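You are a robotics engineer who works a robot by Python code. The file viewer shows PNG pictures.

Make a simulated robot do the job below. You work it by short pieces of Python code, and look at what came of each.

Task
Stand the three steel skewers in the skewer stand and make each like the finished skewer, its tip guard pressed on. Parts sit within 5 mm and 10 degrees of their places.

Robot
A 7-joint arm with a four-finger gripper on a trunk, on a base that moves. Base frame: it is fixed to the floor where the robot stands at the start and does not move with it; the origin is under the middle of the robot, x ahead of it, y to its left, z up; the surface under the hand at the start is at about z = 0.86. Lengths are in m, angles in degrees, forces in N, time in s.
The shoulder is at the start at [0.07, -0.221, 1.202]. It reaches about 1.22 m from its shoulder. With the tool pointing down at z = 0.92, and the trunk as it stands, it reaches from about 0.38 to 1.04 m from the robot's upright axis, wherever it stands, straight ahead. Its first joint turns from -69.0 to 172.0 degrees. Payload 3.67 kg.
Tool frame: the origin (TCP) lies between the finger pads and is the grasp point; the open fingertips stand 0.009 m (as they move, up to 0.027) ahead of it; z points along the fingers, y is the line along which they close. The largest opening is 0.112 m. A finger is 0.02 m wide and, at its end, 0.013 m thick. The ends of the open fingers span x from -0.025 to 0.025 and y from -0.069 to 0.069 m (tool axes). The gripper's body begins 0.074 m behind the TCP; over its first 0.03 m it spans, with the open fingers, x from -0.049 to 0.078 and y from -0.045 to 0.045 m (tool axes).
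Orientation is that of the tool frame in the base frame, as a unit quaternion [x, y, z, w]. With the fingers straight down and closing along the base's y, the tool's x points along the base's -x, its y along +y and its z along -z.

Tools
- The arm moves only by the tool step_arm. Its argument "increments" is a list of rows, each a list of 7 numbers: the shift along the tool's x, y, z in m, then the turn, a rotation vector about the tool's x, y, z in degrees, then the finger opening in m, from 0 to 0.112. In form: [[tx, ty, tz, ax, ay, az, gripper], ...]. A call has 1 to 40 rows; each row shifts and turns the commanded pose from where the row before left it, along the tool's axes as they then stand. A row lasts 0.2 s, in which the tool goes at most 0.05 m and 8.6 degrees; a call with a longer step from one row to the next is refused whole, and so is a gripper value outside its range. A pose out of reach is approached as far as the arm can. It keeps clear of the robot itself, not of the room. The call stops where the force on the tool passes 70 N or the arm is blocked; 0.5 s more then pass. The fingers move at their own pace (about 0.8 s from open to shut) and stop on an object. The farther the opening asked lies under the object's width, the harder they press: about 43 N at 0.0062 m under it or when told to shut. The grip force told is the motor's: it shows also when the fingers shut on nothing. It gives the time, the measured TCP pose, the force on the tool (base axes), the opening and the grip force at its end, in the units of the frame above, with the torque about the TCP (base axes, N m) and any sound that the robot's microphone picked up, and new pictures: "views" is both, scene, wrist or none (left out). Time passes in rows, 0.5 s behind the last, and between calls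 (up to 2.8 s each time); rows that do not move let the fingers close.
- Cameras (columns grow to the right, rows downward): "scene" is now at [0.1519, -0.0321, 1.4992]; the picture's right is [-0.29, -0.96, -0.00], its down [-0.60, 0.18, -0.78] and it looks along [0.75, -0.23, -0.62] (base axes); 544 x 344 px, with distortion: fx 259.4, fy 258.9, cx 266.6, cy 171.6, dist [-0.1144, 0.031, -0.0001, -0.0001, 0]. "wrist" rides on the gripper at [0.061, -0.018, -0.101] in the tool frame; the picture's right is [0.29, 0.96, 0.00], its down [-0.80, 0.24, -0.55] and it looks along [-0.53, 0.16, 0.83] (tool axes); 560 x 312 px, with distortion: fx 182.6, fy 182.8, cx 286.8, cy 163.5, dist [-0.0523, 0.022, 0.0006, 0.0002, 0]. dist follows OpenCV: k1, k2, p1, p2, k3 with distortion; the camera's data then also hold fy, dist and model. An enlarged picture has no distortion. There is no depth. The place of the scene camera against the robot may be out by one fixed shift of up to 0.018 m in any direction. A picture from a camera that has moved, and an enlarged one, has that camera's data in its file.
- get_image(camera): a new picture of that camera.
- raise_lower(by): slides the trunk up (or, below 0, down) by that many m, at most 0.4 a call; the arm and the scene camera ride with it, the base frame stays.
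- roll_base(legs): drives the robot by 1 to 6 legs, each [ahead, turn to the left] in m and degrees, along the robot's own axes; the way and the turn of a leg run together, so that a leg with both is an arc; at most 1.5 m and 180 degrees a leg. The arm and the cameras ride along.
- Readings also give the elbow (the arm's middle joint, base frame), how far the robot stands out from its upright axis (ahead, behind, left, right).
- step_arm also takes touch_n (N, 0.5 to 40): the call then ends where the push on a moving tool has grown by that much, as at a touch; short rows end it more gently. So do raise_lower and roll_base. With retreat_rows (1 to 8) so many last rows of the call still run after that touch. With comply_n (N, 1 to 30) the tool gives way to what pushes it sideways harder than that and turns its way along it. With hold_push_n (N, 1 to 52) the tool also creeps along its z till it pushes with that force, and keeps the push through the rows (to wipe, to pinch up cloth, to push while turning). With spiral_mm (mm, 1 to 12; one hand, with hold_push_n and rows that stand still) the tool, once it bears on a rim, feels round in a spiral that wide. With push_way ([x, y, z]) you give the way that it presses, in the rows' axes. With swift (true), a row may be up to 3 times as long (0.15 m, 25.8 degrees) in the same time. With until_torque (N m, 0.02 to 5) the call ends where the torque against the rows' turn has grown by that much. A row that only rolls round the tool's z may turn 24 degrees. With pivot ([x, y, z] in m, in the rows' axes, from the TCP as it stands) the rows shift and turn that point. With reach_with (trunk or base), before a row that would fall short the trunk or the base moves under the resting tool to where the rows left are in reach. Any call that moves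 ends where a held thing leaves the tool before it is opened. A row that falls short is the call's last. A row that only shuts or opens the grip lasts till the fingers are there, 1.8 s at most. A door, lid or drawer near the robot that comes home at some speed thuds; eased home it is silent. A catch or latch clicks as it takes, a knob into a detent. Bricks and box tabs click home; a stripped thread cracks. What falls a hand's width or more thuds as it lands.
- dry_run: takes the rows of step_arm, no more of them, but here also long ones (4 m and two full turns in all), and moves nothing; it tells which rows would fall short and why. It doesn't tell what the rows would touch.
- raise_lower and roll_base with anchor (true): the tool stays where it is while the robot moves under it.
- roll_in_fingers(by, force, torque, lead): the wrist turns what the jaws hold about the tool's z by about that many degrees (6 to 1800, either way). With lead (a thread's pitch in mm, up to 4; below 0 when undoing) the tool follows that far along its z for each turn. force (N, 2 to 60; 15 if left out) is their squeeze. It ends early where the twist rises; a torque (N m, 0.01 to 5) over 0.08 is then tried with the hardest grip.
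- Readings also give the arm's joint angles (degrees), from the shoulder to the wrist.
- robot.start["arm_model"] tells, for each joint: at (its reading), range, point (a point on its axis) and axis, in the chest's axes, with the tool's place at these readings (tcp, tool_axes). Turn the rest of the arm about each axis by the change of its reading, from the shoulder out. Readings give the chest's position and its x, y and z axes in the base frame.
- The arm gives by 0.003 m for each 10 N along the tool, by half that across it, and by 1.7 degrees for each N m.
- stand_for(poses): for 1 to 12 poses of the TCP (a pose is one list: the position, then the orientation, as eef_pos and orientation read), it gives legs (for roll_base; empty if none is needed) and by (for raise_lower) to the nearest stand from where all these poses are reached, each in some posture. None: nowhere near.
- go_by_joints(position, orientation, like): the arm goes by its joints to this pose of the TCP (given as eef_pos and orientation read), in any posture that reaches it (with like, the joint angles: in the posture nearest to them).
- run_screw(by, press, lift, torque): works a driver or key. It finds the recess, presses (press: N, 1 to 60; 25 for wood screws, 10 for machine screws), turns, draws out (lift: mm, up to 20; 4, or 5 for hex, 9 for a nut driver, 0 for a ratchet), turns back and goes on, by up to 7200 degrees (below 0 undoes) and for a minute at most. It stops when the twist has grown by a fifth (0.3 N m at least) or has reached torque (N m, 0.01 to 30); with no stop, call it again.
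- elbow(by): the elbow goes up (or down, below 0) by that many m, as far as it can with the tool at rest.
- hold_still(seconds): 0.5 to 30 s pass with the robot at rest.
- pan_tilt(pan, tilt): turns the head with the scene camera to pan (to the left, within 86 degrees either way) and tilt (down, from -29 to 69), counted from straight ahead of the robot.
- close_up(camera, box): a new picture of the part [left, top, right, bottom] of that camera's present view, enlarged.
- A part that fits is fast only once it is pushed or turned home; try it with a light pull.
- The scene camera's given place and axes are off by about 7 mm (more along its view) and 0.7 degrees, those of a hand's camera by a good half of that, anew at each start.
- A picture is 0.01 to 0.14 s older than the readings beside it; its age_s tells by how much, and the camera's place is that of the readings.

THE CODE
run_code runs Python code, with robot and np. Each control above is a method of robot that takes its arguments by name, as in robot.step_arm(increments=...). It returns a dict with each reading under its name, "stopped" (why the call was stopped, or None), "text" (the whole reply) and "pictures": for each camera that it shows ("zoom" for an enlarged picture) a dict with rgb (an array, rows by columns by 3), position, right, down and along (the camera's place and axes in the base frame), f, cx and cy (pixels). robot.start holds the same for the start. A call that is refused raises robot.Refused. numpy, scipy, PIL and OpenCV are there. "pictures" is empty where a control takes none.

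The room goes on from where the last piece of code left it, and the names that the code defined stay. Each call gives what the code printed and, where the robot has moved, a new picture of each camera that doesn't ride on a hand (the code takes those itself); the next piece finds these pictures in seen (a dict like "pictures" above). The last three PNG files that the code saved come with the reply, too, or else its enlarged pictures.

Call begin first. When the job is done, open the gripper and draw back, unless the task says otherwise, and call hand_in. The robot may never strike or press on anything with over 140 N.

Request:
begin()

```text
The code runs in /workdir/runs/start0.
time_s: 0.0
eef_pos: [0.4268, -0.5974, 1.1484]
orientation: [0.0, 1.0, 0.0, 0.001]
wrist_force: [-0.9, -0.2, -0.1]
ft_torque: [0.01, -0.02, 0.0]
finger_gap: 0.112
grip_force: 0.1
joint angles: [165.3, 6.0, -48.9, 122.8, 10.5, -43.5, -56.5]
elbow: [0.2242, -0.3034, 1.6936]
trunk travel left (down, up): [-0.65, 0.19]
robot x, y, heading: [-0.0007, -0.0007, 0.1]
stands out: [0.494, 0.28, 0.3, 0.675]
chest position: [0.0004, -0.0006, 1.2019]
chest axes: [[1.0, 0.0, -0.0001], [0.0, 1.0, 0.0005], [0.0001, -0.0005, 1.0]]
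head pan, tilt: [-17.2, 38.5]
at 0 s; pictures: scene
```

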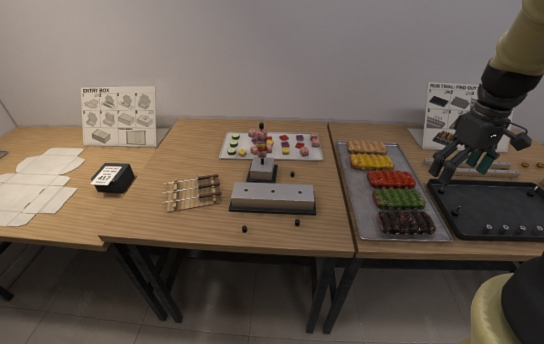

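```python
print(robot.start.keys())
print({k:v for k,v in robot.start.items() if k not in ('pictures',)})
from PIL import Image
def save(p,name):
    Image.fromarray(p['rgb']).save(name)
r=robot.close_up(camera='scene',box=[150,110,340,240]); print(r['text']); z0=r['pictures']['zoom']; save(z0,'a.png')
r=robot.close_up(camera='scene',box=[215,115,325,185]); z1=r['pictures']['zoom']; save(z1,'b.png')
r=robot.close_up(camera='scene',box=[150,160,240,220]); z2=r['pictures']['zoom']; save(z2,'c.png')
print({k:v for k,v in z2.items() if k!='rgb'}, z2['rgb'].shape)
```

```text
dict_keys(['stopped', 'text', 'time_s', 'eef_pos', 'orientation', 'wrist_force', 'ft_torque', 'finger_gap', 'grip_force', 'joint angles', 'elbow', 'trunk travel left (down, up)', 'robot x, y, heading', 'stands out', 'chest position', 'chest axes', 'head pan, tilt', 'pictures', 'arm_model'])
{'stopped': None, 'text': 'time_s: 0.0\neef_pos: [0.4268, -0.5974, 1.1484]\norientation: [0.0, 1.0, 0.0, 0.001]\nwrist_force: [-0.9, -0.2, -0.1]\nft_torque: [0.01, -0.02, 0.0]\nfinger_gap: 0.112\ngrip_force: 0.1\njoint angles: [165.3, 6.0, -48.9, 122.8, 10.5, -43.5, -56.5]\nelbow: [0.2242, -0.3034, 1.6936]\ntrunk travel left (down, up): [-0.65, 0.19]\nrobot x, y, heading: [-0.0007, -0.0007, 0.1]\nstands out: [0.494, 0.28, 0.3, 0.675]\nchest position: [0.0004, -0.0006, 1.2019]\nchest axes: [[1.0, 0.0, -0.0001], [0.0, 1.0, 0.0005], [0.0001, -0.0005, 1.0]]\nhead pan, tilt: [-17.2, 38.5]', 'time_s': 0.0, 'eef_pos': [0.4268, -0.5974, 1.1484], 'orientation': [0.0, 1.0, 0.0, 0.001], 'wrist_force': [-0.9, -0.2, -0.1], 'ft_torque': [0.01, -0.02, 0.0], 'finger_gap': 0.112, 'grip_force': 0.1, 'joint angles': [165.3, 6.0, -48.9, 122.8, 10.5, -43.5, -56.5], 'elbow': [0.2242, -0.3034, 1.6936], 'trunk travel left (down, up)': [-0.65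, 0.19], 'robot x, y, heading': [-0.0007, -0.0007, 0.1], 'stands out': [0.494, 0.28, 0.3, 0.675], 'chest position': [0.0004, -0.0006, 1.2019], 'chest axes': [[1.0, 0.0, -0.0001], [0.0, 1.0, 0.0005], [0.0001, -0.0005, 1.0]], 'head pan, tilt': [-17.2, 38.5], 'arm_model': {'at': [165.29, 6.0, -48.91, 122.78, 10.54, -43.48, -56.47], 'range': [[-66.0, 170.0], [-23.0, 147.0], [-147.0, 147.0], [2.0, 144.0], [-164.0, 164.0], [-115.0, 115.0], [-172.0, 172.0]], 'point': [[0.0699, -0.1356, 0.0002], [0.0699, -0.2209, 0.0002], [0.1093, -0.2372, 0.1503], [0.2237, -0.3024, 0.4916], [0.3021, -0.4086, 0.405], [0.4265, -0.596, 0.1683], [0.4265, -0.596, 0.1133]], 'axis': [[0.0, -1.0, 0.0005], [0.9672, -0.0001, -0.2539], [0.2525, -0.104, 0.962], [0.7464, 0.6536, -0.1252], [0.3809, -0.5739, -0.7249], [-0.8337, -0.5523, -0.0008], [0.0012, -0.0004, -1.0]], 'slides': [False, False, False, False, False, False, False], 'tcp': [0.4267, -0.5961, -0.0532], 'tool_axes': [[-1.0, 0.0002, -0.0012], [0.0002, 1.0, -0.0004], [0.0012, -0.0004, -1.0]]}}
2.57 times; it has an f, cx and cy of its own
{'position': array([ 0.1519, -0.0321,  1.4992]), 'right': array([-2.950e-01, -9.555e-01, -4.000e-04]), 'down': array([-0.5951,  0.1841, -0.7823]), 'along': array([ 0.7476, -0.2306, -0.6229]), 'f': 1452.6, 'cx': 681.7, 'cy': 66.5, 'age_s': 0.027} (346, 544, 3)
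at 0 s; pictures: a.png, b.png, c.png
```

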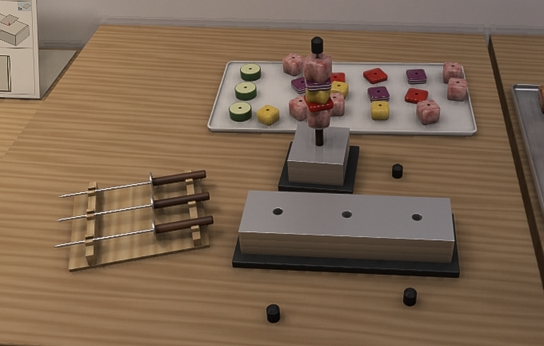

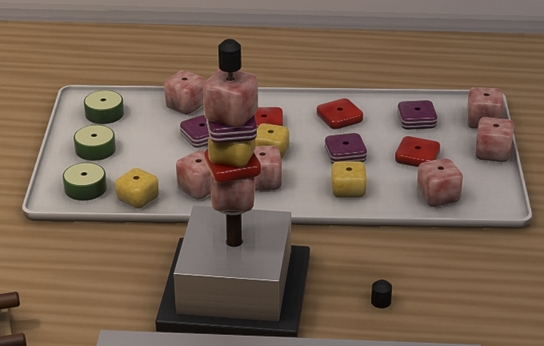

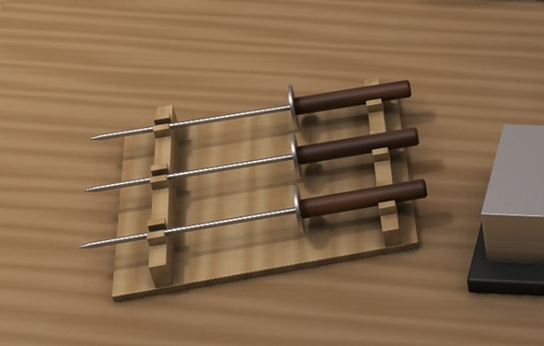

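```python
def zoom(cam,box,name,scale=2):
    r=robot.close_up(camera=cam,box=box); p=r['pictures']['zoom']
    im=Image.fromarray(p['rgb']); im=im.resize((im.width*scale,im.height*scale),Image.BICUBIC); im.save(name)
    return p
za=zoom('scene',[217,118,307,178],'a.png')
zb=zoom('scene',[225,170,325,240],'b.png')
r=robot.get_image(camera='wrist'); w0=r['pictures']['wrist']; save(w0,'c.png')
print({k:v for k,v in w0.items() if k!='rgb'})
print({k:v for k,v in robot.start['pictures']['scene'].items() if k!='rgb'})
```

```text
{'position': array([ 0.3668, -0.6158,  1.2495]), 'right': array([-0.2883,  0.9575, -0.0022]), 'down': array([0.797 , 0.2412, 0.5538]), 'along': array([ 0.5309,  0.1578, -0.8327]), 'f': 182.6, 'cx': 286.8, 'cy': 163.5, 'fy': 182.8, 'dist': array([-0.0523,  0.022 ,  0.0006,  0.0002,  0.    ]), 'model': 'radial', 'age_s': 0.021}
{'position': array([ 0.1519, -0.0321,  1.4992]), 'right': array([-2.950e-01, -9.555e-01, -4.000e-04]), 'down': array([-0.5951,  0.1841, -0.7823]), 'along': array([ 0.7476, -0.2306, -0.6229]), 'f': 259.4, 'cx': 266.6, 'cy': 171.6, 'fy': 258.9, 'dist': array([-1.144e-01,  3.100e-02, -1.000e-04, -1.000e-04,  0.000e+00]), 'model': 'radial', 'age_s': 0.027}
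at 0 s; pictures: a.png, b.png, c.png
```

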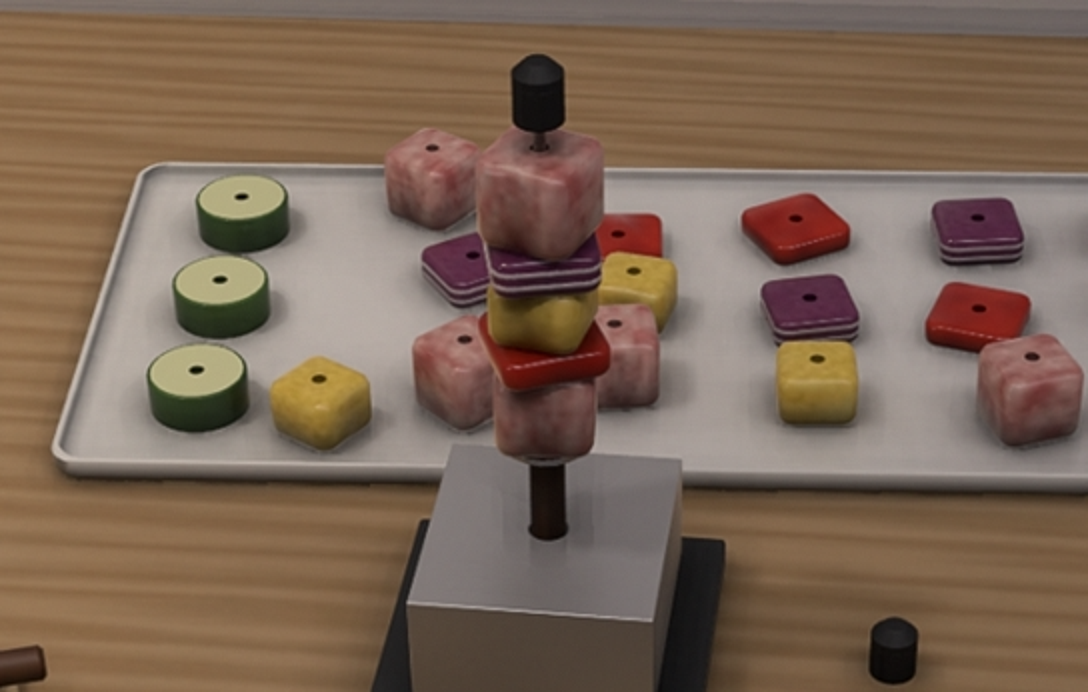

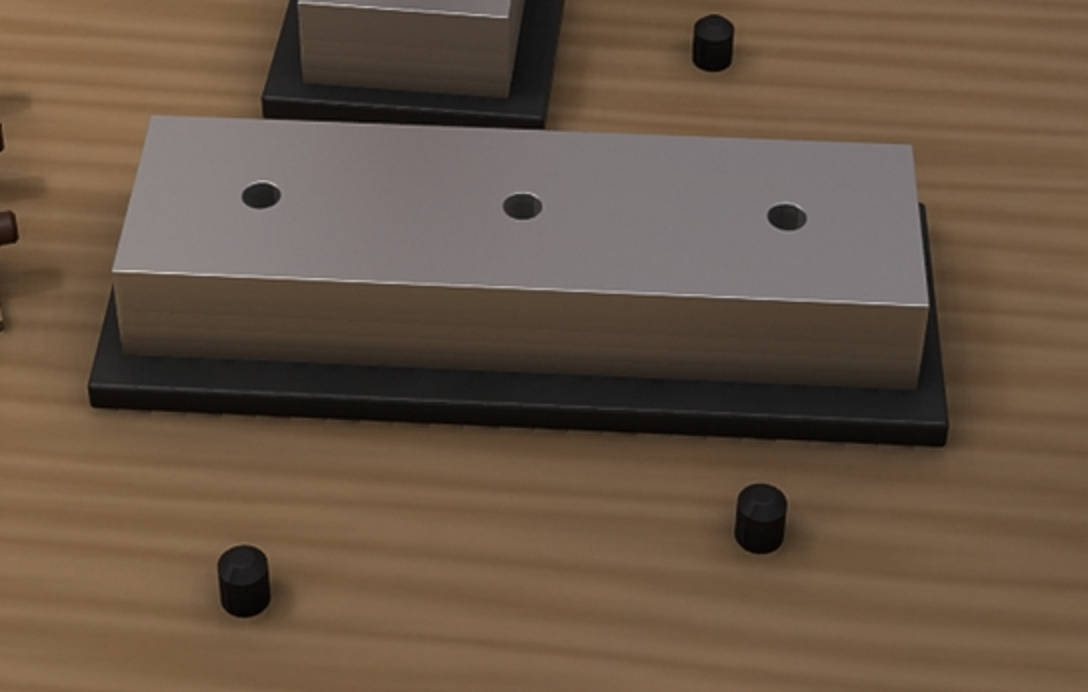

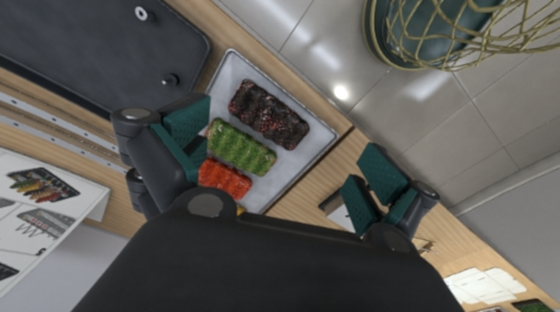

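```python
import cv2, time
from scipy.spatial.transform import Rotation as Rot
np.set_printoptions(precision=4,suppress=True,linewidth=160)
def ray(p,u,v):
    if 'dist' in p and p.get('dist') is not None:
        K=np.array([[p['f'],0,p['cx']],[0,p.get('fy',p['f']),p['cy']],[0,0,1.]])
        x,y=cv2.undistortPointsIter(np.array([[[u,v]]],float),K,np.array(p['dist'],float),None,None,(3,100,1e-9))[0,0]
    else:
        x=(u-p['cx'])/p['f']; y=(v-p['cy'])/p['f']
    d=np.array(p['along'])+x*np.array(p['right'])+y*np.array(p['down'])
    return np.array(p['position'],float),d/np.linalg.norm(d)
def onz(p,u,v,z):
    o,d=ray(p,u,v); return o+d*(z-o[2])/d[2]
def proj(p,X):
    X=np.atleast_2d(X)-np.array(p['position'])
    c=np.stack([X@p['right'],X@p['down'],X@p['along']],1)
    x=c[:,0]/c[:,2]; y=c[:,1]/c[:,2]
    if p.get('dist') is not None:
        k1,k2,p1,p2,k3=p['dist']; r2=x*x+y*y; s=1+k1*r2+k2*r2*r2+k3*r2**3
        x,y=x*s+2*p1*x*y+p2*(r2+2*x*x), y*s+p1*(r2+2*y*y)+2*p2*x*y
    return np.stack([p['f']*x+p['cx'],p.get('fy',p['f'])*y+p['cy']],1)
def tri(rays):
    A=np.zeros((3,3));b=np.zeros(3)
    for o,d in rays:
        M=np.eye(3)-np.outer(d,d);A+=M;b+=M@o
    X=np.linalg.solve(A,b)
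    return X,[float(np.linalg.norm((np.eye(3)-np.outer(d,d))@(X-o))) for o,d in rays]
h=lambda u:(u+0.5)/2-0.5
print('guards',[onz(zb,h(u),h(v),0.86) for u,v in [(245,603),(760,540),(712,60)]])
print('base corners',[onz(zb,h(u),h(v),0.86) for u,v in [(90,407),(946,445)]])
for z in (0.90,0.91,0.92):
  print(z,'block top',[onz(zb,h(u),h(v),z) for u,v in [(113,270),(928,305),(912,146),(152,117)]])
  print('holes',[onz(zb,h(u),h(v),z) for u,v in [(261,194),(522,205),(787,216)]])
print('sk',[onz(z2,u,v,0.885) for u,v in [(81,245),(300,210),(426,189),(85,189),(417,137),(91,139),(410,88)]])
print('tray',[onz(z0,u,v,0.87) for u,v in [(208,129),(477,135),(464,63),(227,62)]])
print('model',onz(za,h(548),h(530),0.91))
s0=robot.start['pictures']['scene']
print('table', [onz(s0,u,v,0.86) for u,v in [(100,237),(354,253),(328,121),(178,119)]])
```

```text
guards [array([ 0.6556, -0.1163,  0.86  ]), array([ 0.6312, -0.2808,  0.86  ]), array([ 0.8624, -0.3557,  0.86  ])]
base corners [array([ 0.752 , -0.0851,  0.86  ]), array([ 0.6504, -0.3558,  0.86  ])]
0.9 block top [array([ 0.7738, -0.1007,  0.9   ]), array([ 0.6772, -0.3569,  0.9   ]), array([ 0.7517, -0.386 ,  0.9   ]), array([ 0.8477, -0.1294,  0.9   ])]
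holes [array([ 0.7959, -0.1575,  0.9   ]), array([ 0.7635, -0.243 ,  0.9   ]), array([ 0.7311, -0.329 ,  0.9   ])]
0.91 block top [array([ 0.7634, -0.0996,  0.91  ]), array([ 0.6684, -0.3515,  0.91  ]), array([ 0.7417, -0.3801,  0.91  ]), array([ 0.8361, -0.1278,  0.91  ])]
holes [array([ 0.7851, -0.1554,  0.91  ]), array([ 0.7533, -0.2395,  0.91  ]), array([ 0.7214, -0.324 ,  0.91  ])]
0.92 block top [array([ 0.753 , -0.0984,  0.92  ]), array([ 0.6596, -0.346 ,  0.92  ]), array([ 0.7317, -0.3742,  0.92  ]), array([ 0.8245, -0.1262,  0.92  ])]
holes [array([ 0.7744, -0.1533,  0.92  ]), array([ 0.7431, -0.236 ,  0.92  ]), array([ 0.7118, -0.3191,  0.92  ])]
sk [array([0.8324, 0.1278, 0.885 ]), array([0.8242, 0.0018, 0.885 ]), array([ 0.8201, -0.0739,  0.885 ]), array([0.8819, 0.1261, 0.885 ]), array([ 0.8699, -0.0763,  0.885 ]), array([0.9295, 0.123 , 0.885 ]), array([ 0.9206, -0.0797,  0.885 ])]
tray [array([ 1.0515, -0.1022,  0.87  ]), array([ 0.908 , -0.5104,  0.87  ]), array([ 1.1213, -0.5918,  0.87  ]), array([ 1.2557, -0.1701,  0.87  ])]
model [ 0.9087 -0.2483  0.91  ]
table [array([0.7586, 0.326 , 0.86  ]), array([ 0.4835, -0.3982,  0.86  ]), array([ 1.2361, -0.7083,  0.86  ]), array([1.5015, 0.0561, 0.86  ])]
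at 0 s; pictures: none, as the robot has not moved
```

```python
def Rdown(yaw,tilt=0):
    # tool pointing down; yaw about the base z; tilt about the tool's y
    R0=Rot.from_quat([0,1,0,0])
    return Rot.from_euler('z',yaw,degrees=True)*R0*Rot.from_euler('y',tilt,degrees=True)
poses=[list(p)+list(Rdown(-21).as_quat()) for p in [(0.655,-0.116,0.89),(1.2,-0.2,0.89),(1.1,-0.55,0.89),(0.87,-0.03,0.9),(0.75,-0.24,1.12),(1.2,-0.2,1.1)]]
print(robot.stand_for(poses=poses)['text'])
r=robot.pan_tilt(pan=-5,tilt=69); print(r['text']); save(r['pictures']['scene'],'a.png')
pf=r['pictures']['scene']
```

```text
legs: [[0.0, -14.0], [0.3092, 0.0], [0.0, 14.0]]
by: 0.1
time_s: 1.4
eef_pos: [0.4268, -0.5974, 1.1484]
orientation: [0.0, 1.0, 0.0, 0.001]
wrist_force: [0.7, 0.3, 0.5]
ft_torque: [0.0, 0.02, 0.01]
finger_gap: 0.112
grip_force: 0.0
joint angles: [165.3, 6.0, -48.9, 122.8, 10.5, -43.5, -56.5]
elbow: [0.2242, -0.3034, 1.6936]
trunk travel left (down, up): [-0.65, 0.19]
robot x, y, heading: [-0.0007, -0.0007, 0.1]
stands out: [0.494, 0.28, 0.3, 0.675]
chest position: [0.0004, -0.0007, 1.2019]
chest axes: [[1.0, 0.0, -0.0001], [0.0, 1.0, 0.0005], [0.0001, -0.0005, 1.0]]
head pan, tilt: [-4.9, 68.7]
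at 1 s; pictures: scene, a.png
```

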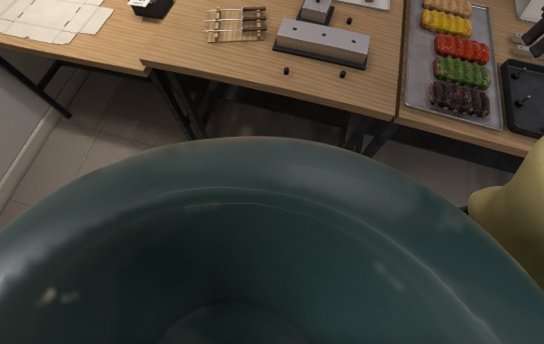

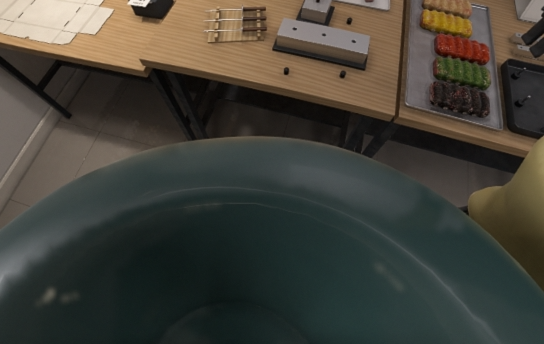

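```python
r=robot.pan_tilt(pan=-17,tilt=38)
zm0=zoom('scene',[217,118,307,178],'m0.png')
r=robot.roll_base(legs=[[0.265,0],[0,-20.8]]); print(r['text'])
r=robot.pan_tilt(pan=0,tilt=48); print(r['text'])
```

```text
time_s: 6.0
eef_pos: [0.451, -0.7103, 1.1483]
orientation: [0.18, 0.984, 0.001, 0.001]
wrist_force: [-0.1, -0.2, -0.2]
ft_torque: [0.0, -0.02, -0.04]
finger_gap: 0.112
grip_force: 0.1
joint angles: [165.3, 6.0, -48.9, 122.8, 10.5, -43.5, -56.4]
elbow: [0.3647, -0.3634, 1.6941]
trunk travel left (down, up): [-0.65, 0.19]
robot x, y, heading: [0.2635, 0.0037, -20.8]
stands out: [0.493, 0.28, 0.3, 0.676]
chest position: [0.2651, -0.0006, 1.2021]
chest axes: [[0.9347, -0.3554, 0.0003], [0.3554, 0.9347, 0.0007], [-0.0005, -0.0006, 1.0]]
head pan, tilt: [-17.0, 38.0]
time_s: 7.2
eef_pos: [0.4522, -0.7098, 1.1484]
orientation: [0.18, 0.984, 0.001, 0.001]
wrist_force: [-0.3, 0.4, 0.3]
ft_torque: [-0.03, 0.0, -0.03]
finger_gap: 0.112
grip_force: 0.0
joint angles: [165.3, 6.0, -48.9, 122.8, 10.5, -43.5, -56.4]
elbow: [0.3647, -0.3634, 1.6941]
trunk travel left (down, up): [-0.65, 0.19]
robot x, y, heading: [0.2636, 0.0036, -20.8]
stands out: [0.494, 0.28, 0.3, 0.675]
chest position: [0.2656, -0.0005, 1.2021]
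chest axes: [[0.935, -0.3547, -0.0001], [0.3547, 0.935, 0.0004], [-0.0001, -0.0004, 1.0]]
head pan, tilt: [-0.1, 48.1]
at 7 s; pictures: scene, m0.png
```

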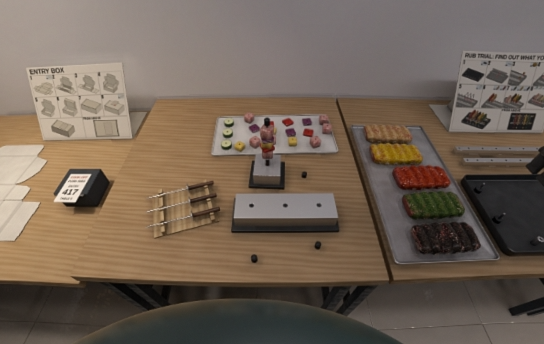

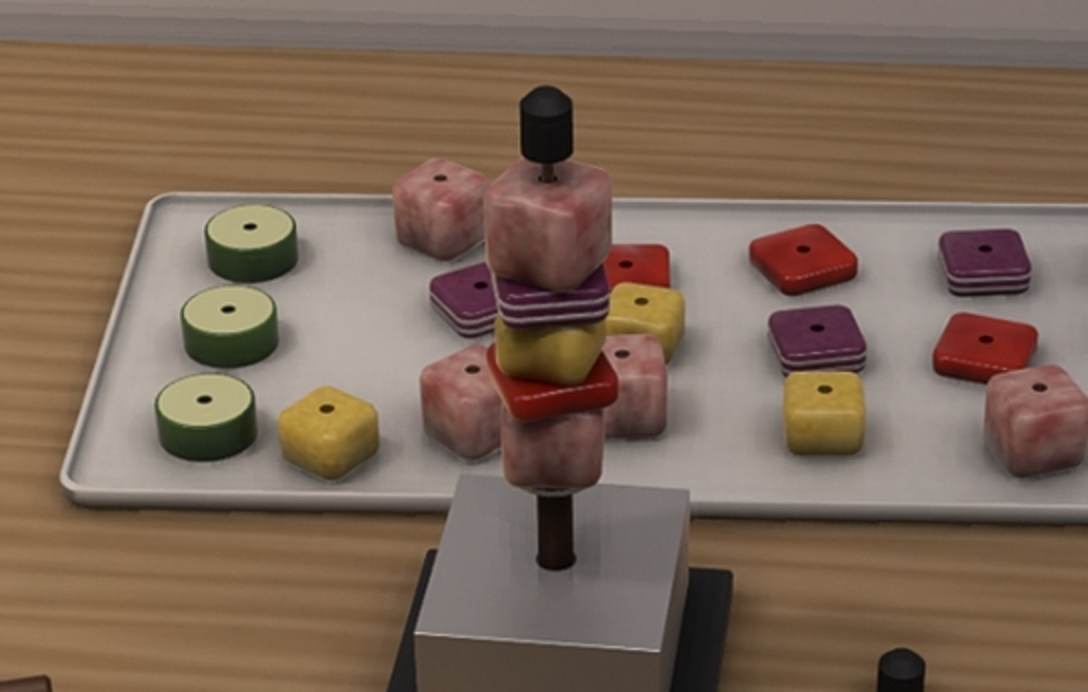

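```python
YAW0=-20.8
RT=Rot.from_euler('z',YAW0,degrees=True)
def B(p): return RT.apply(np.array(p,float))   # table -> base
def T(p): return RT.inv().apply(np.array(p,float))
def RD(yaw=0,tilt=0): return Rdown(YAW0+yaw,tilt)
S={'r':r,'g':0.112}
def upd(r):
    S['r']=r; return r
def pose(r=None):
    r=r or S['r']; return np.array(r['eef_pos'],float),Rot.from_quat(r['orientation'])
def brief(r=None):
    r=r or S['r']; p,R=pose(r)
    print('t',r['time_s'],'T',T(p),'rot',(RD().inv()*R).as_rotvec(degrees=True).round(2),'F',T(r['wrist_force']).round(1),'M',T(r['ft_torque']).round(2),'gap',r['finger_gap'],'gf',r['grip_force'],'stop',r['stopped'])
    extra=[l for l in r['text'].split('\n') if l.split(':')[0] not in ('time_s','eef_pos','orientation','wrist_force','ft_torque','finger_gap','grip_force','joint angles','elbow','trunk travel left (down, up)','robot x, y, heading','stands out','chest position','chest axes','head pan, tilt')]
    if extra: print('   >>',' | '.join(extra))
def rows_between(p0,R0,p1,R1,g,step=0.04,ang=7.5):
    rv=(R0.inv()*R1).as_rotvec(degrees=True)
    n=max(1,int(np.ceil(max(np.linalg.norm(p1-p0)/step,np.linalg.norm(rv)/ang))))
    rows=[];R=R0
    for i in range(n):
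        rows.append([float(x) for x in list(R.inv().apply((p1-p0)/n))+list(rv/n)+[g]])
        R=R*Rot.from_rotvec(rv/n,degrees=True)
    return rows
def plan(wps,g=None,step=0.04,ang=7.5):
    p,R=pose(); g=S['g'] if g is None else g; rows=[]
    for q,Q in wps:
        q=B(q); Q=R if Q is None else Q
        rows+=rows_between(p,R,q,Q,g,step,ang); p,R=q,Q
    return rows
zs1=zoom('scene',[205,105,345,195],'a.png')
zs2=zoom('scene',[140,170,235,240],'b.png')
zs3=zoom('scene',[225,165,345,275],'c.png')
print(robot.dry_run(increments=plan([((0.72,-0.2,1.16),RD()),((0.78,0.05,1.12),RD())]))['text'])
brief()
```

```text
would fall short: row 7, 8, 9, 10, 11, 12, 13, 14, 15 (row 7: the arm would meet the robot's body; short by 0.02 m and 0.0 degrees; another posture of the arm reaches the last pose; with reach_with the robot looks for a place from which the rows are in reach)
t 7.2 T [ 0.6748 -0.503   1.1484] rot [-0.13 -0.09 -0.07] F [-0.4  0.3  0.3] M [-0.03 -0.01 -0.03] gap 0.112 gf 0.0 stop None
at 7 s; pictures: scene, a.png, b.png, c.png
```

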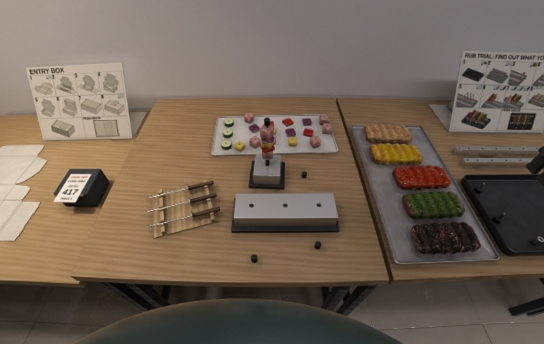

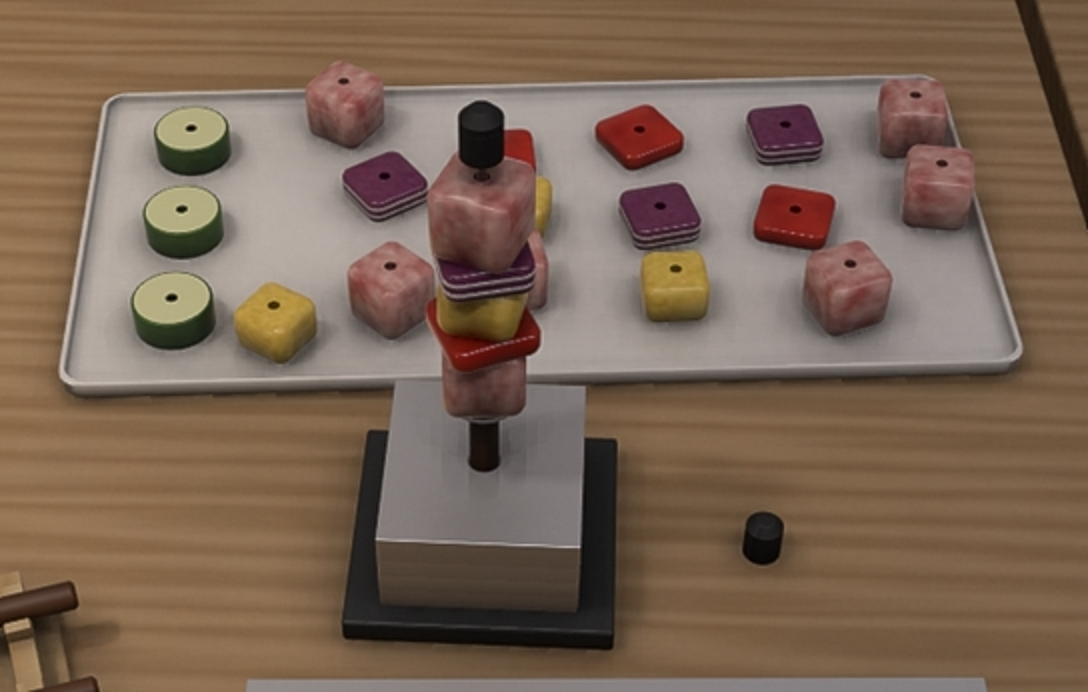

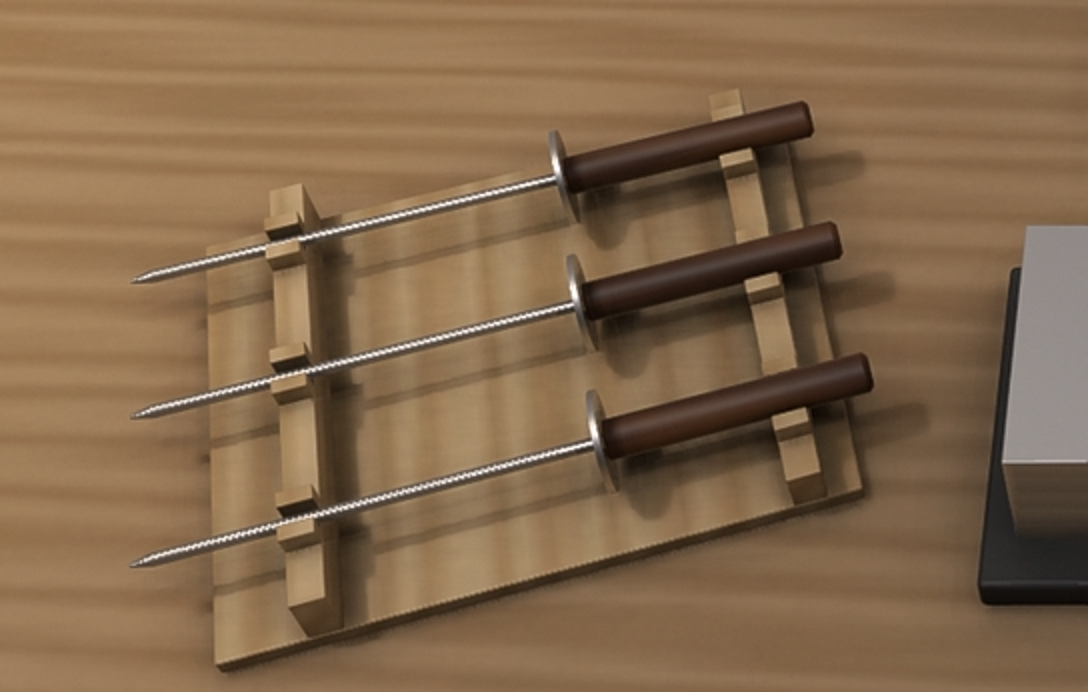

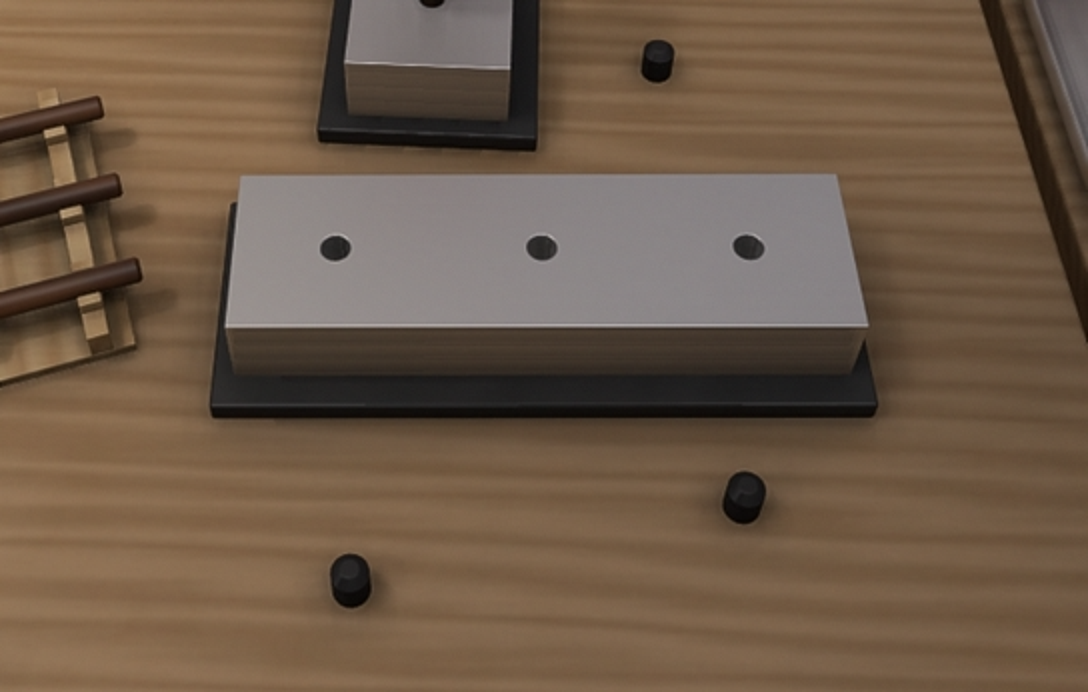

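```python
for wps in [[((0.85,-0.4,1.15),RD()),((0.85,-0.1,1.15),RD()),((0.85,0.1,1.15),RD())],
            [((0.85,-0.4,1.10),RD()),((0.78,-0.1,1.05),RD()),((0.78,0.1,1.05),RD())],
            [((0.85,-0.4,1.10),RD()),((0.85,0.1,1.10),RD()),((0.85,0.3,1.0),RD()),((0.76,0.3,0.9),RD())],
            [((0.85,-0.4,1.10),RD()),((0.85,0.1,1.10),RD()),((0.65,0.12,1.0),RD()),((0.65,0.12,0.89),RD())],
            [((0.85,-0.4,1.10),RD()),((1.18,0.15,1.10),RD()),((1.18,0.15,0.89),RD())]]:
    print(robot.dry_run(increments=plan(wps,step=0.05))['text'])
print('holes',[T(onz(zs3,h(u),h(v),0.915)) for u,v in [(335,246),(541,246),(748,246)]])
def tri2(*a): 
    X,e=tri([ray(p,h(u),h(v)) for p,u,v in a]); return T(X),np.round(e,4)
print(tri2((zs3,335,246),(zb,261,194)),tri2((zs3,541,246),(zb,522,205)),tri2((zs3,748,246),(zb,787,216)))
print(tri2((zs3,211,417),(zb,90,407)),tri2((zs3,877,414),(zb,946,445)))
print(tri2((zs1,482,108),(za,538,58)),tri2((zs1,481,177),(za,540,147)))
```

```text
every row is in reach
every row is in reach
every row is in reach
would fall short: row 22 (row 22: the arm would meet the robot's body; short by 0.025 m and 0.0 degrees; the last pose is in reach with the trunk moved by -0.05 m; with reach_with the robot looks for a place from which the rows are in reach)
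every row is in reach
holes [array([0.7848, 0.1332, 0.915 ]), array([0.7846, 0.0442, 0.915 ]), array([ 0.7844, -0.0452,  0.915 ])]
(array([0.7868, 0.1333, 0.9122]), array([0.0001, 0.0001])) (array([0.7864, 0.0438, 0.9125]), array([0.0002, 0.0002])) (array([ 0.786, -0.046,  0.913]), array([0.0004, 0.0004]))
(array([0.7328, 0.1875, 0.8604]), array([0.0001, 0.0001])) (array([ 0.7322, -0.1015,  0.8627]), array([0.0004, 0.0004]))
(array([0.9288, 0.0912, 1.0886]), array([0.0005, 0.0005])) (array([0.9323, 0.0914, 1.057 ]), array([0.0006, 0.0006]))
at 7 s; pictures: scene
```

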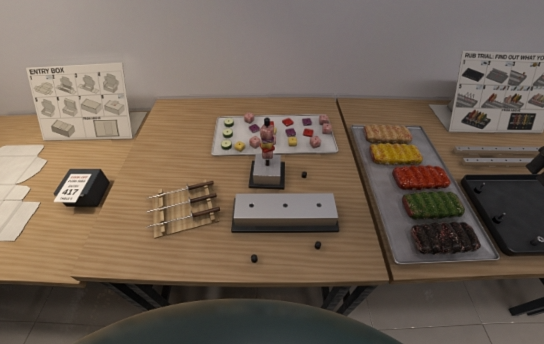

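```python
def go(wps,g=None,step=0.04,ang=7.5,settle=0,quiet=False,**kw):
    if g is not None: S['g']=g
    rows=plan(wps,S['g'],step,ang)+[[0,0,0,0,0,0,S['g']]]*settle
    while rows:
        r=upd(robot.step_arm(increments=rows[:40],**kw)); rows=rows[40:]
        if r['stopped']: break
    if not quiet or r['stopped']: brief()
    return r
def wimg(name=None,scale=2):
    r=robot.get_image(camera='wrist'); p=r['pictures']['wrist']; p['pose']=pose()
    if name:
        im=Image.fromarray(p['rgb']); im.resize((im.width*scale,im.height*scale),Image.BICUBIC).save(name)
    return p
r=go([((0.85,-0.4,1.15),RD()),((0.82,-0.02,1.15),RD())],settle=1)
print(r['text'])
w=wimg('a.png')
```

```text
t 11.0 T [ 0.821  -0.0203  1.1491] rot [ 0.11 -0.02  0.05] F [-0.2 -0.4  0.2] M [ 0.02  0.01 -0.01] gap 0.112 gf 0.0 stop None
   >> joints allow a turn about the tool's z of: [10.0, -240.0]
time_s: 11.0
eef_pos: [0.7603, -0.3105, 1.1491]
orientation: [0.181, 0.984, -0.001, 0.0]
wrist_force: [-0.3, -0.3, 0.2]
ft_torque: [0.02, 0.0, -0.01]
finger_gap: 0.112
grip_force: 0.0
joint angles: [167.8, -11.2, 6.7, 123.4, 13.5, -43.7, -0.8]
elbow: [0.4224, -0.184, 1.6906]
joints allow a turn about the tool's z of: [10.0, -240.0]
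trunk travel left (down, up): [-0.65, 0.19]
robot x, y, heading: [0.2636, 0.0037, -20.8]
stands out: [0.627, 0.28, 0.3, 0.301]
chest position: [0.2656, -0.0006, 1.2021]
chest axes: [[0.9349, -0.3548, -0.0001], [0.3548, 0.9349, 0.0006], [-0.0001, -0.0006, 1.0]]
head pan, tilt: [-0.1, 48.1]
at 11 s; pictures: scene, a.png
```

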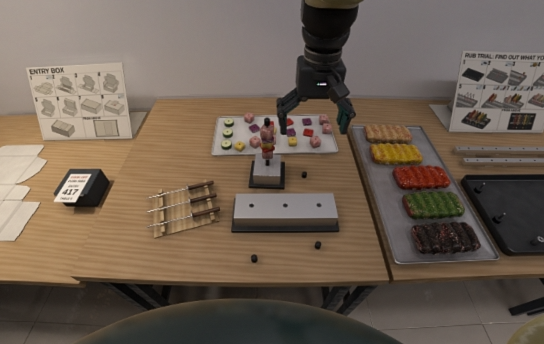

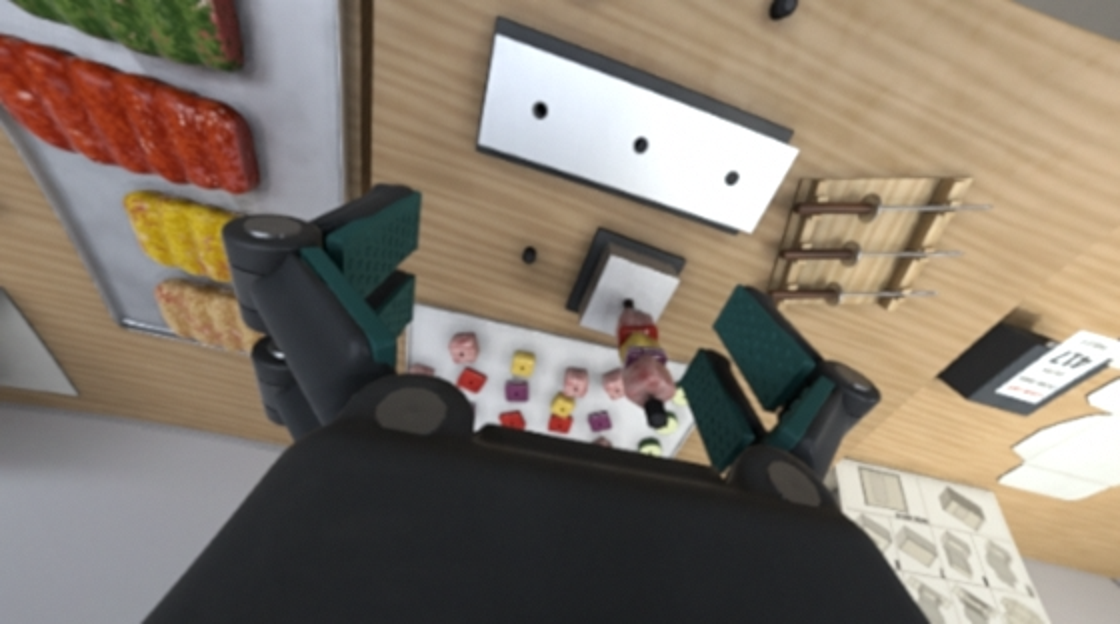

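```python
def grip(g,n=1,quiet=False):
    S['g']=g
    r=upd(robot.step_arm(increments=[[0,0,0,0,0,0,g]]*n))
    if not quiet: brief()
    return r
def zoomat(cam,P,half,name=None,scale=2,base=None):
    # P in table frame; half = half-width of the box in pixels of the plain picture
    if base is None:
        base=robot.get_image(camera=cam)['pictures'][cam]
    u,v=proj(base,B(P))[0]
    H,W=base['rgb'].shape[:2]; hv=half*H/W
    u=min(max(u,half),W-half); v=min(max(v,hv),H-hv)
    box=[int(round(u-half)),int(round(v-hv)),int(round(u+half)),int(round(v+hv))]
    p=robot.close_up(camera=cam,box=box)['pictures']['zoom']; p['pose']=pose()
    if name:
        im=Image.fromarray(p['rgb']); im.resize((im.width*scale,im.height*scale),Image.BICUBIC).save(name)
    return p
grip(0.03)
tp=T(pose()[0])
g1=zoomat('scene',tp+[0,0,0.03],70,'a.png')
g2=zoomat('wrist',tp,110,'b.png')
grip(0.0)
g3=zoomat('wrist',tp,110,'c.png')
print({k:v for k,v in g3.items() if k!='rgb'})
```

```text
t 11.9 T [ 0.8215 -0.0203  1.1491] rot [-0.11  0.02 -0.18] F [-0.1  0.9 -0.3] M [ 0.01 -0.06  0.  ] gap 0.0305 gf 0.2 stop None
   >> mean force: [-0.04, 0.29, -0.12] | joints allow a turn about the tool's z of: [10.0, -240.0]
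t 12.7 T [ 0.8198 -0.021   1.1492] rot [-0.11  0.02 -0.18] F [0.1 0.1 0.5] M [-0.03 -0.01 -0.02] gap 0.0 gf 32.4 stop None
   >> mean force: [0.06, -0.06, -0.06] | joints allow a turn about the tool's z of: [10.0, -240.0]
{'position': array([ 0.6956, -0.3051,  1.2503]), 'right': array([0.0707, 0.9975, 0.0003]), 'down': array([ 0.8303, -0.059 ,  0.5541]), 'along': array([ 0.5528, -0.0389, -0.8324]), 'f': 454.8, 'cx': 284.6, 'cy': 162.5, 'age_s': 0.021, 'pose': (array([ 0.7589, -0.3107,  1.1492]), Rotation.from_matrix(array([[-0.9359,  0.3522,  0.0004],
                            [ 0.3522,  0.9359,  0.002 ],
                            [ 0.0004,  0.002 , -1.    ]])))}
at 13 s; pictures: scene, a.png, b.png, c.png
```

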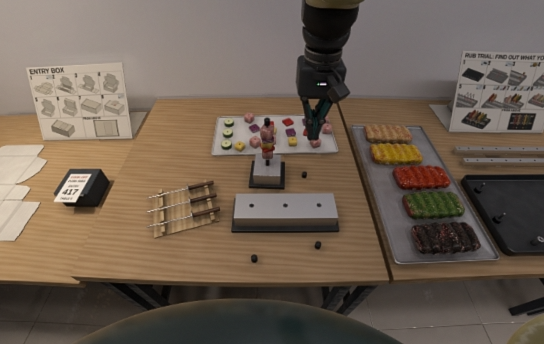

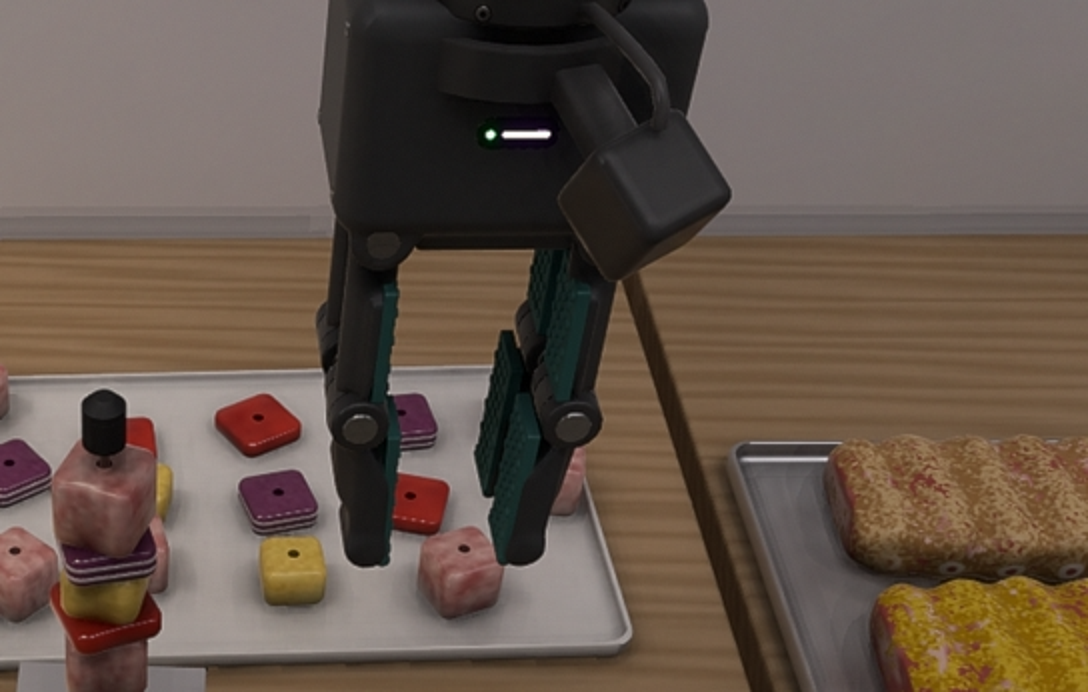

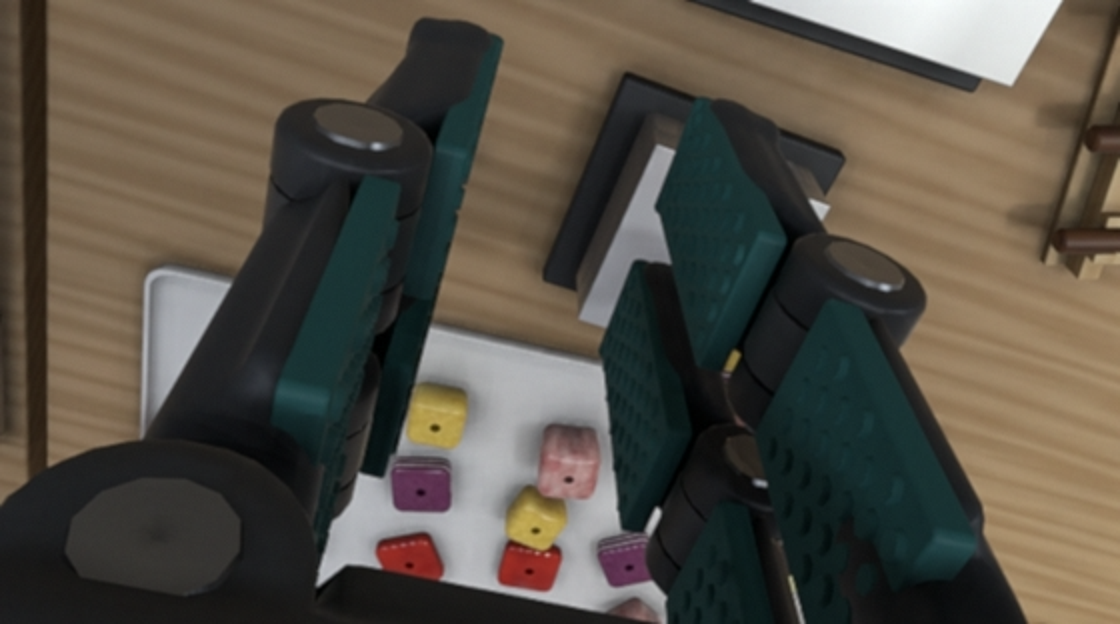

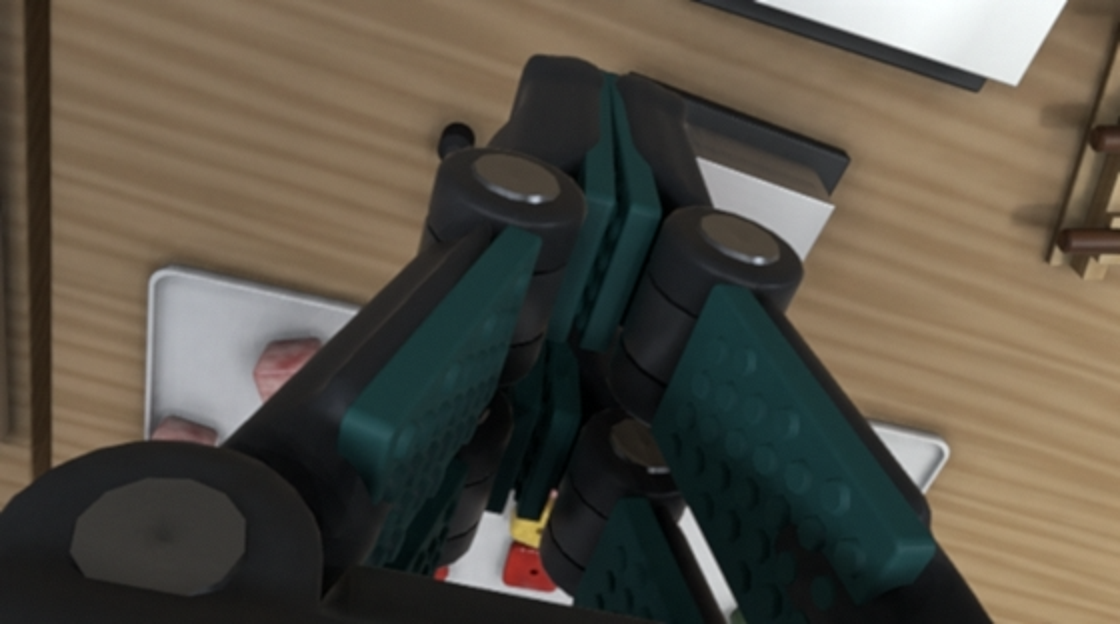

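```python
t0=time.time()
for i in range(4):
    r=upd(robot.hold_still(seconds=0.5)); brief()
for i in range(3):
    q=robot.get_image(camera='wrist'); print(q['pictures']['wrist']['position'],q['pictures']['wrist']['along'],q['text'][:200])
for i in range(3):
    grip(0.112)
print(time.time()-t0)
```

```text
t 13.2 T [ 0.8198 -0.021   1.1492] rot [-0.11  0.02 -0.18] F [-0.4  0.1  0.4] M [0.02 0.02 0.04] gap 0.0 gf 32.4 stop None
   >> mean force: [0.19, -0.08, -0.39]
t 13.7 T [ 0.8198 -0.021   1.1492] rot [-0.11  0.02 -0.18] F [ 0.7 -0.1  0.6] M [ 0.01 -0.02  0.01] gap 0.0 gf 32.2 stop None
   >> mean force: [0.11, -0.17, 0.3]
t 14.2 T [ 0.8198 -0.021   1.1492] rot [-0.11  0.02 -0.18] F [0.7 0.2 0.3] M [-0.    0.01  0.  ] gap 0.0 gf 32.4 stop None
   >> mean force: [0.56, 0.12, -0.01]
t 14.8 T [ 0.8198 -0.021   1.1492] rot [-0.11  0.02 -0.18] F [-0.1  0.1  0.1] M [-0.01 -0.01  0.01] gap 0.0 gf 32.0 stop None
   >> mean force: [0.12, -0.12, 0.12]
[ 0.6957 -0.305   1.2503] [ 0.5527 -0.0389 -0.8324] taken
[ 0.6957 -0.305   1.2503] [ 0.5527 -0.0389 -0.8324] taken
[ 0.6957 -0.305   1.2503] [ 0.5527 -0.0389 -0.8324] taken
t 15.8 T [ 0.8194 -0.0193  1.1486] rot [-0.11  0.02 -0.18] F [-0.6 -0.4 -1. ] M [0.   0.04 0.04] gap 0.1114 gf 0.2 stop None
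   >> mean force: [-0.13, 0.02, 0.08] | joints allow a turn about the tool's z of: [10.0, -240.0]
t 16.0 T [ 0.8194 -0.0195  1.1485] rot [-0.11  0.02 -0.18] F [ 0.8 -0.4  0.7] M [-0.02 -0.02  0.01] gap 0.1114 gf 0.0 stop None
   >> mean force: [-0.21, 0.3, 0.12] | joints allow a turn about the tool's z of: [10.0, -240.0]
t 16.3 T [ 0.8195 -0.0195  1.1485] rot [-0.11  0.02 -0.18] F [0.1 0.  0.2] M [ 0.   -0.03 -0.02] gap 0.1114 gf 0.1 stop None
   >> mean force: [0.23, 0.2, 0.21] | joints allow a turn about the tool's z of: [10.0, -240.0]
3.53961443901062
at 16 s; pictures: scene
```

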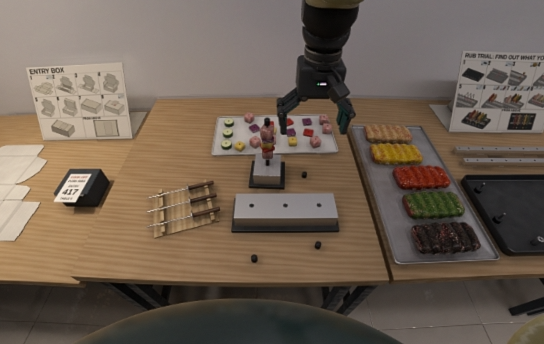

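```python
S['cp']=B([0.8203,-0.0203,1.149]); S['cR']=RD()*Rot.from_rotvec([-0.0,0.0,-0.05],degrees=True)
def apply_rows(rows):
    p,R=S['cp'].copy(),S['cR']
    for w in rows:
        p=p+R.apply(w[:3]); R=R*Rot.from_rotvec(w[3:6],degrees=True)
    S['cp'],S['cR']=p,R
def resync():
    S['cp'],S['cR']=pose()
def plan(wps,g=None,step=0.04,ang=7.5):
    p,R=S['cp'],S['cR']; g=S['g'] if g is None else g; rows=[]
    for q,Q in wps:
        q=p if q is None else B(q); Q=R if Q is None else Q
        rows+=rows_between(p,R,q,Q,g,step,ang); p,R=q,Q
    return rows
ERR=[]
def run(rows,quiet=False,**kw):
    while rows:
        r=upd(robot.step_arm(increments=rows[:40],**kw)); apply_rows(rows[:40]); rows=rows[40:]
        p,R=pose(); e=T(p-S['cp']); er=(S['cR'].inv()*R).as_rotvec(degrees=True)
        if r['stopped'] or 'short' in r['text'] or np.linalg.norm(e)>0.006:
            print('RESYNC e',(e*1000).round(1),er.round(2)); resync(); brief(); return r
    ERR.append((e,er))
    if not quiet:
        brief(); print('   meas-cmd mm',(e*1000).round(1),'deg',er.round(2))
    return r
def go(wps,g=None,step=0.04,ang=7.5,settle=1,quiet=False,**kw):
    if g is not None: S['g']=g
    return run(plan(wps,S['g'],step,ang)+[[0,0,0,0,0,0,S['g']]]*settle,quiet,**kw)
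def cT(): return T(S['cp'])
CAMP=np.array([0.061,-0.018,-0.101])
HOLES=np.array([[0.7868,0.1333,0.9125],[0.7864,0.0438,0.9125],[0.786,-0.046,0.9125]])
def tag(p):
    p['pose']=pose(); p['cmd']=(S['cp'].copy(),S['cR']); return p
def wz(P,half=47,base=None):
    base=base or tag(robot.get_image(camera='wrist')['pictures']['wrist'])
    u,v=proj(base,B(P))[0]
    if not (5<u<555 and 5<v<307): return None
    return tag(zoomat('wrist',P,half,base=base))
def crop(p,P,hw=60,uv=None):
    u,v=proj(p,B(P))[0] if uv is None else uv
    M=np.float32([[1,0,hw-round(u)],[0,1,hw-round(v)]])
    return cv2.warpAffine(p['rgb'],M,(2*hw,2*hw))
def sheet(ims,name,ncol=6,scale=1):
    H=max(i.shape[0] for i in ims);W=max(i.shape[1] for i in ims)
    n=len(ims); nr=(n+ncol-1)//ncol
    A=np.zeros((nr*H,min(n,ncol)*W,3),np.uint8)
    for k,i in enumerate(ims): A[(k//ncol)*H:(k//ncol)*H+i.shape[0],(k%ncol)*W:(k%ncol)*W+i.shape[1]]=i
    im=Image.fromarray(A); im.resize((int(im.width*scale),int(im.height*scale)),Image.BICUBIC).save(name)
CAL=[]
def calview():
    base=tag(robot.get_image(camera='wrist')['pictures']['wrist'])
    CAL.append((base,[wz(P,base=base) for P in HOLES]))
calview()
for wp in [((0.80,0.0,1.06),RD()),((0.78,0.044,0.97),RD()),((0.78,-0.03,0.97),RD()),((0.80,0.11,0.99),RD())]:
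    go([wp]); calview()
sheet([crop(z,P,90) if z else np.zeros((180,180,3),np.uint8) for b,zs in CAL for z,P in zip(zs,HOLES)],'a.png')
w=wimg('b.png')
```

```text
t 17.5 T [0.7992 0.0015 1.0603] rot [-0.13 -0.09 -0.18] F [-1.  -0.2  0.4] M [-0.02 -0.02  0.  ] gap 0.1114 gf 0.0 stop None
   >> joints allow a turn about the tool's z of: [20.0, -250.0]
   meas-cmd mm [-0.8  1.5  0.3] deg [-0.13 -0.09 -0.18]
t 18.8 T [0.7805 0.0451 0.9701] rot [0.13 0.09 0.18] F [-0.5  0.1  0. ] M [-0.04  0.02  0.01] gap 0.1114 gf 0.1 stop None
   >> joints allow a turn about the tool's z of: [0.0, -260.0]
   meas-cmd mm [0.5 1.1 0.1] deg [0.13 0.09 0.18]
t 19.9 T [ 0.7778 -0.0326  0.9687] rot [0.02 0.11 0.18] F [ 0.8 -0.2 -0.1] M [-0.    0.01  0.02] gap 0.1114 gf 0.0 stop None
   >> joints allow a turn about the tool's z of: [40.0, -250.0]
   meas-cmd mm [-2.2 -2.6 -1.3] deg [0.02 0.11 0.18]
t 22.3 T [0.7999 0.1105 0.9901] rot [0.25 0.07 0.18] F [-0.  -0.5  0.3] M [ 0.03 -0.03 -0.03] gap 0.1114 gf 0.0 stop None
   >> joints allow a turn about the tool's z of: [50.0, -260.0]
   meas-cmd mm [-0.1  0.5  0.1] deg [0.25 0.07 0.18]
at 22 s; pictures: scene, a.png, b.png
```

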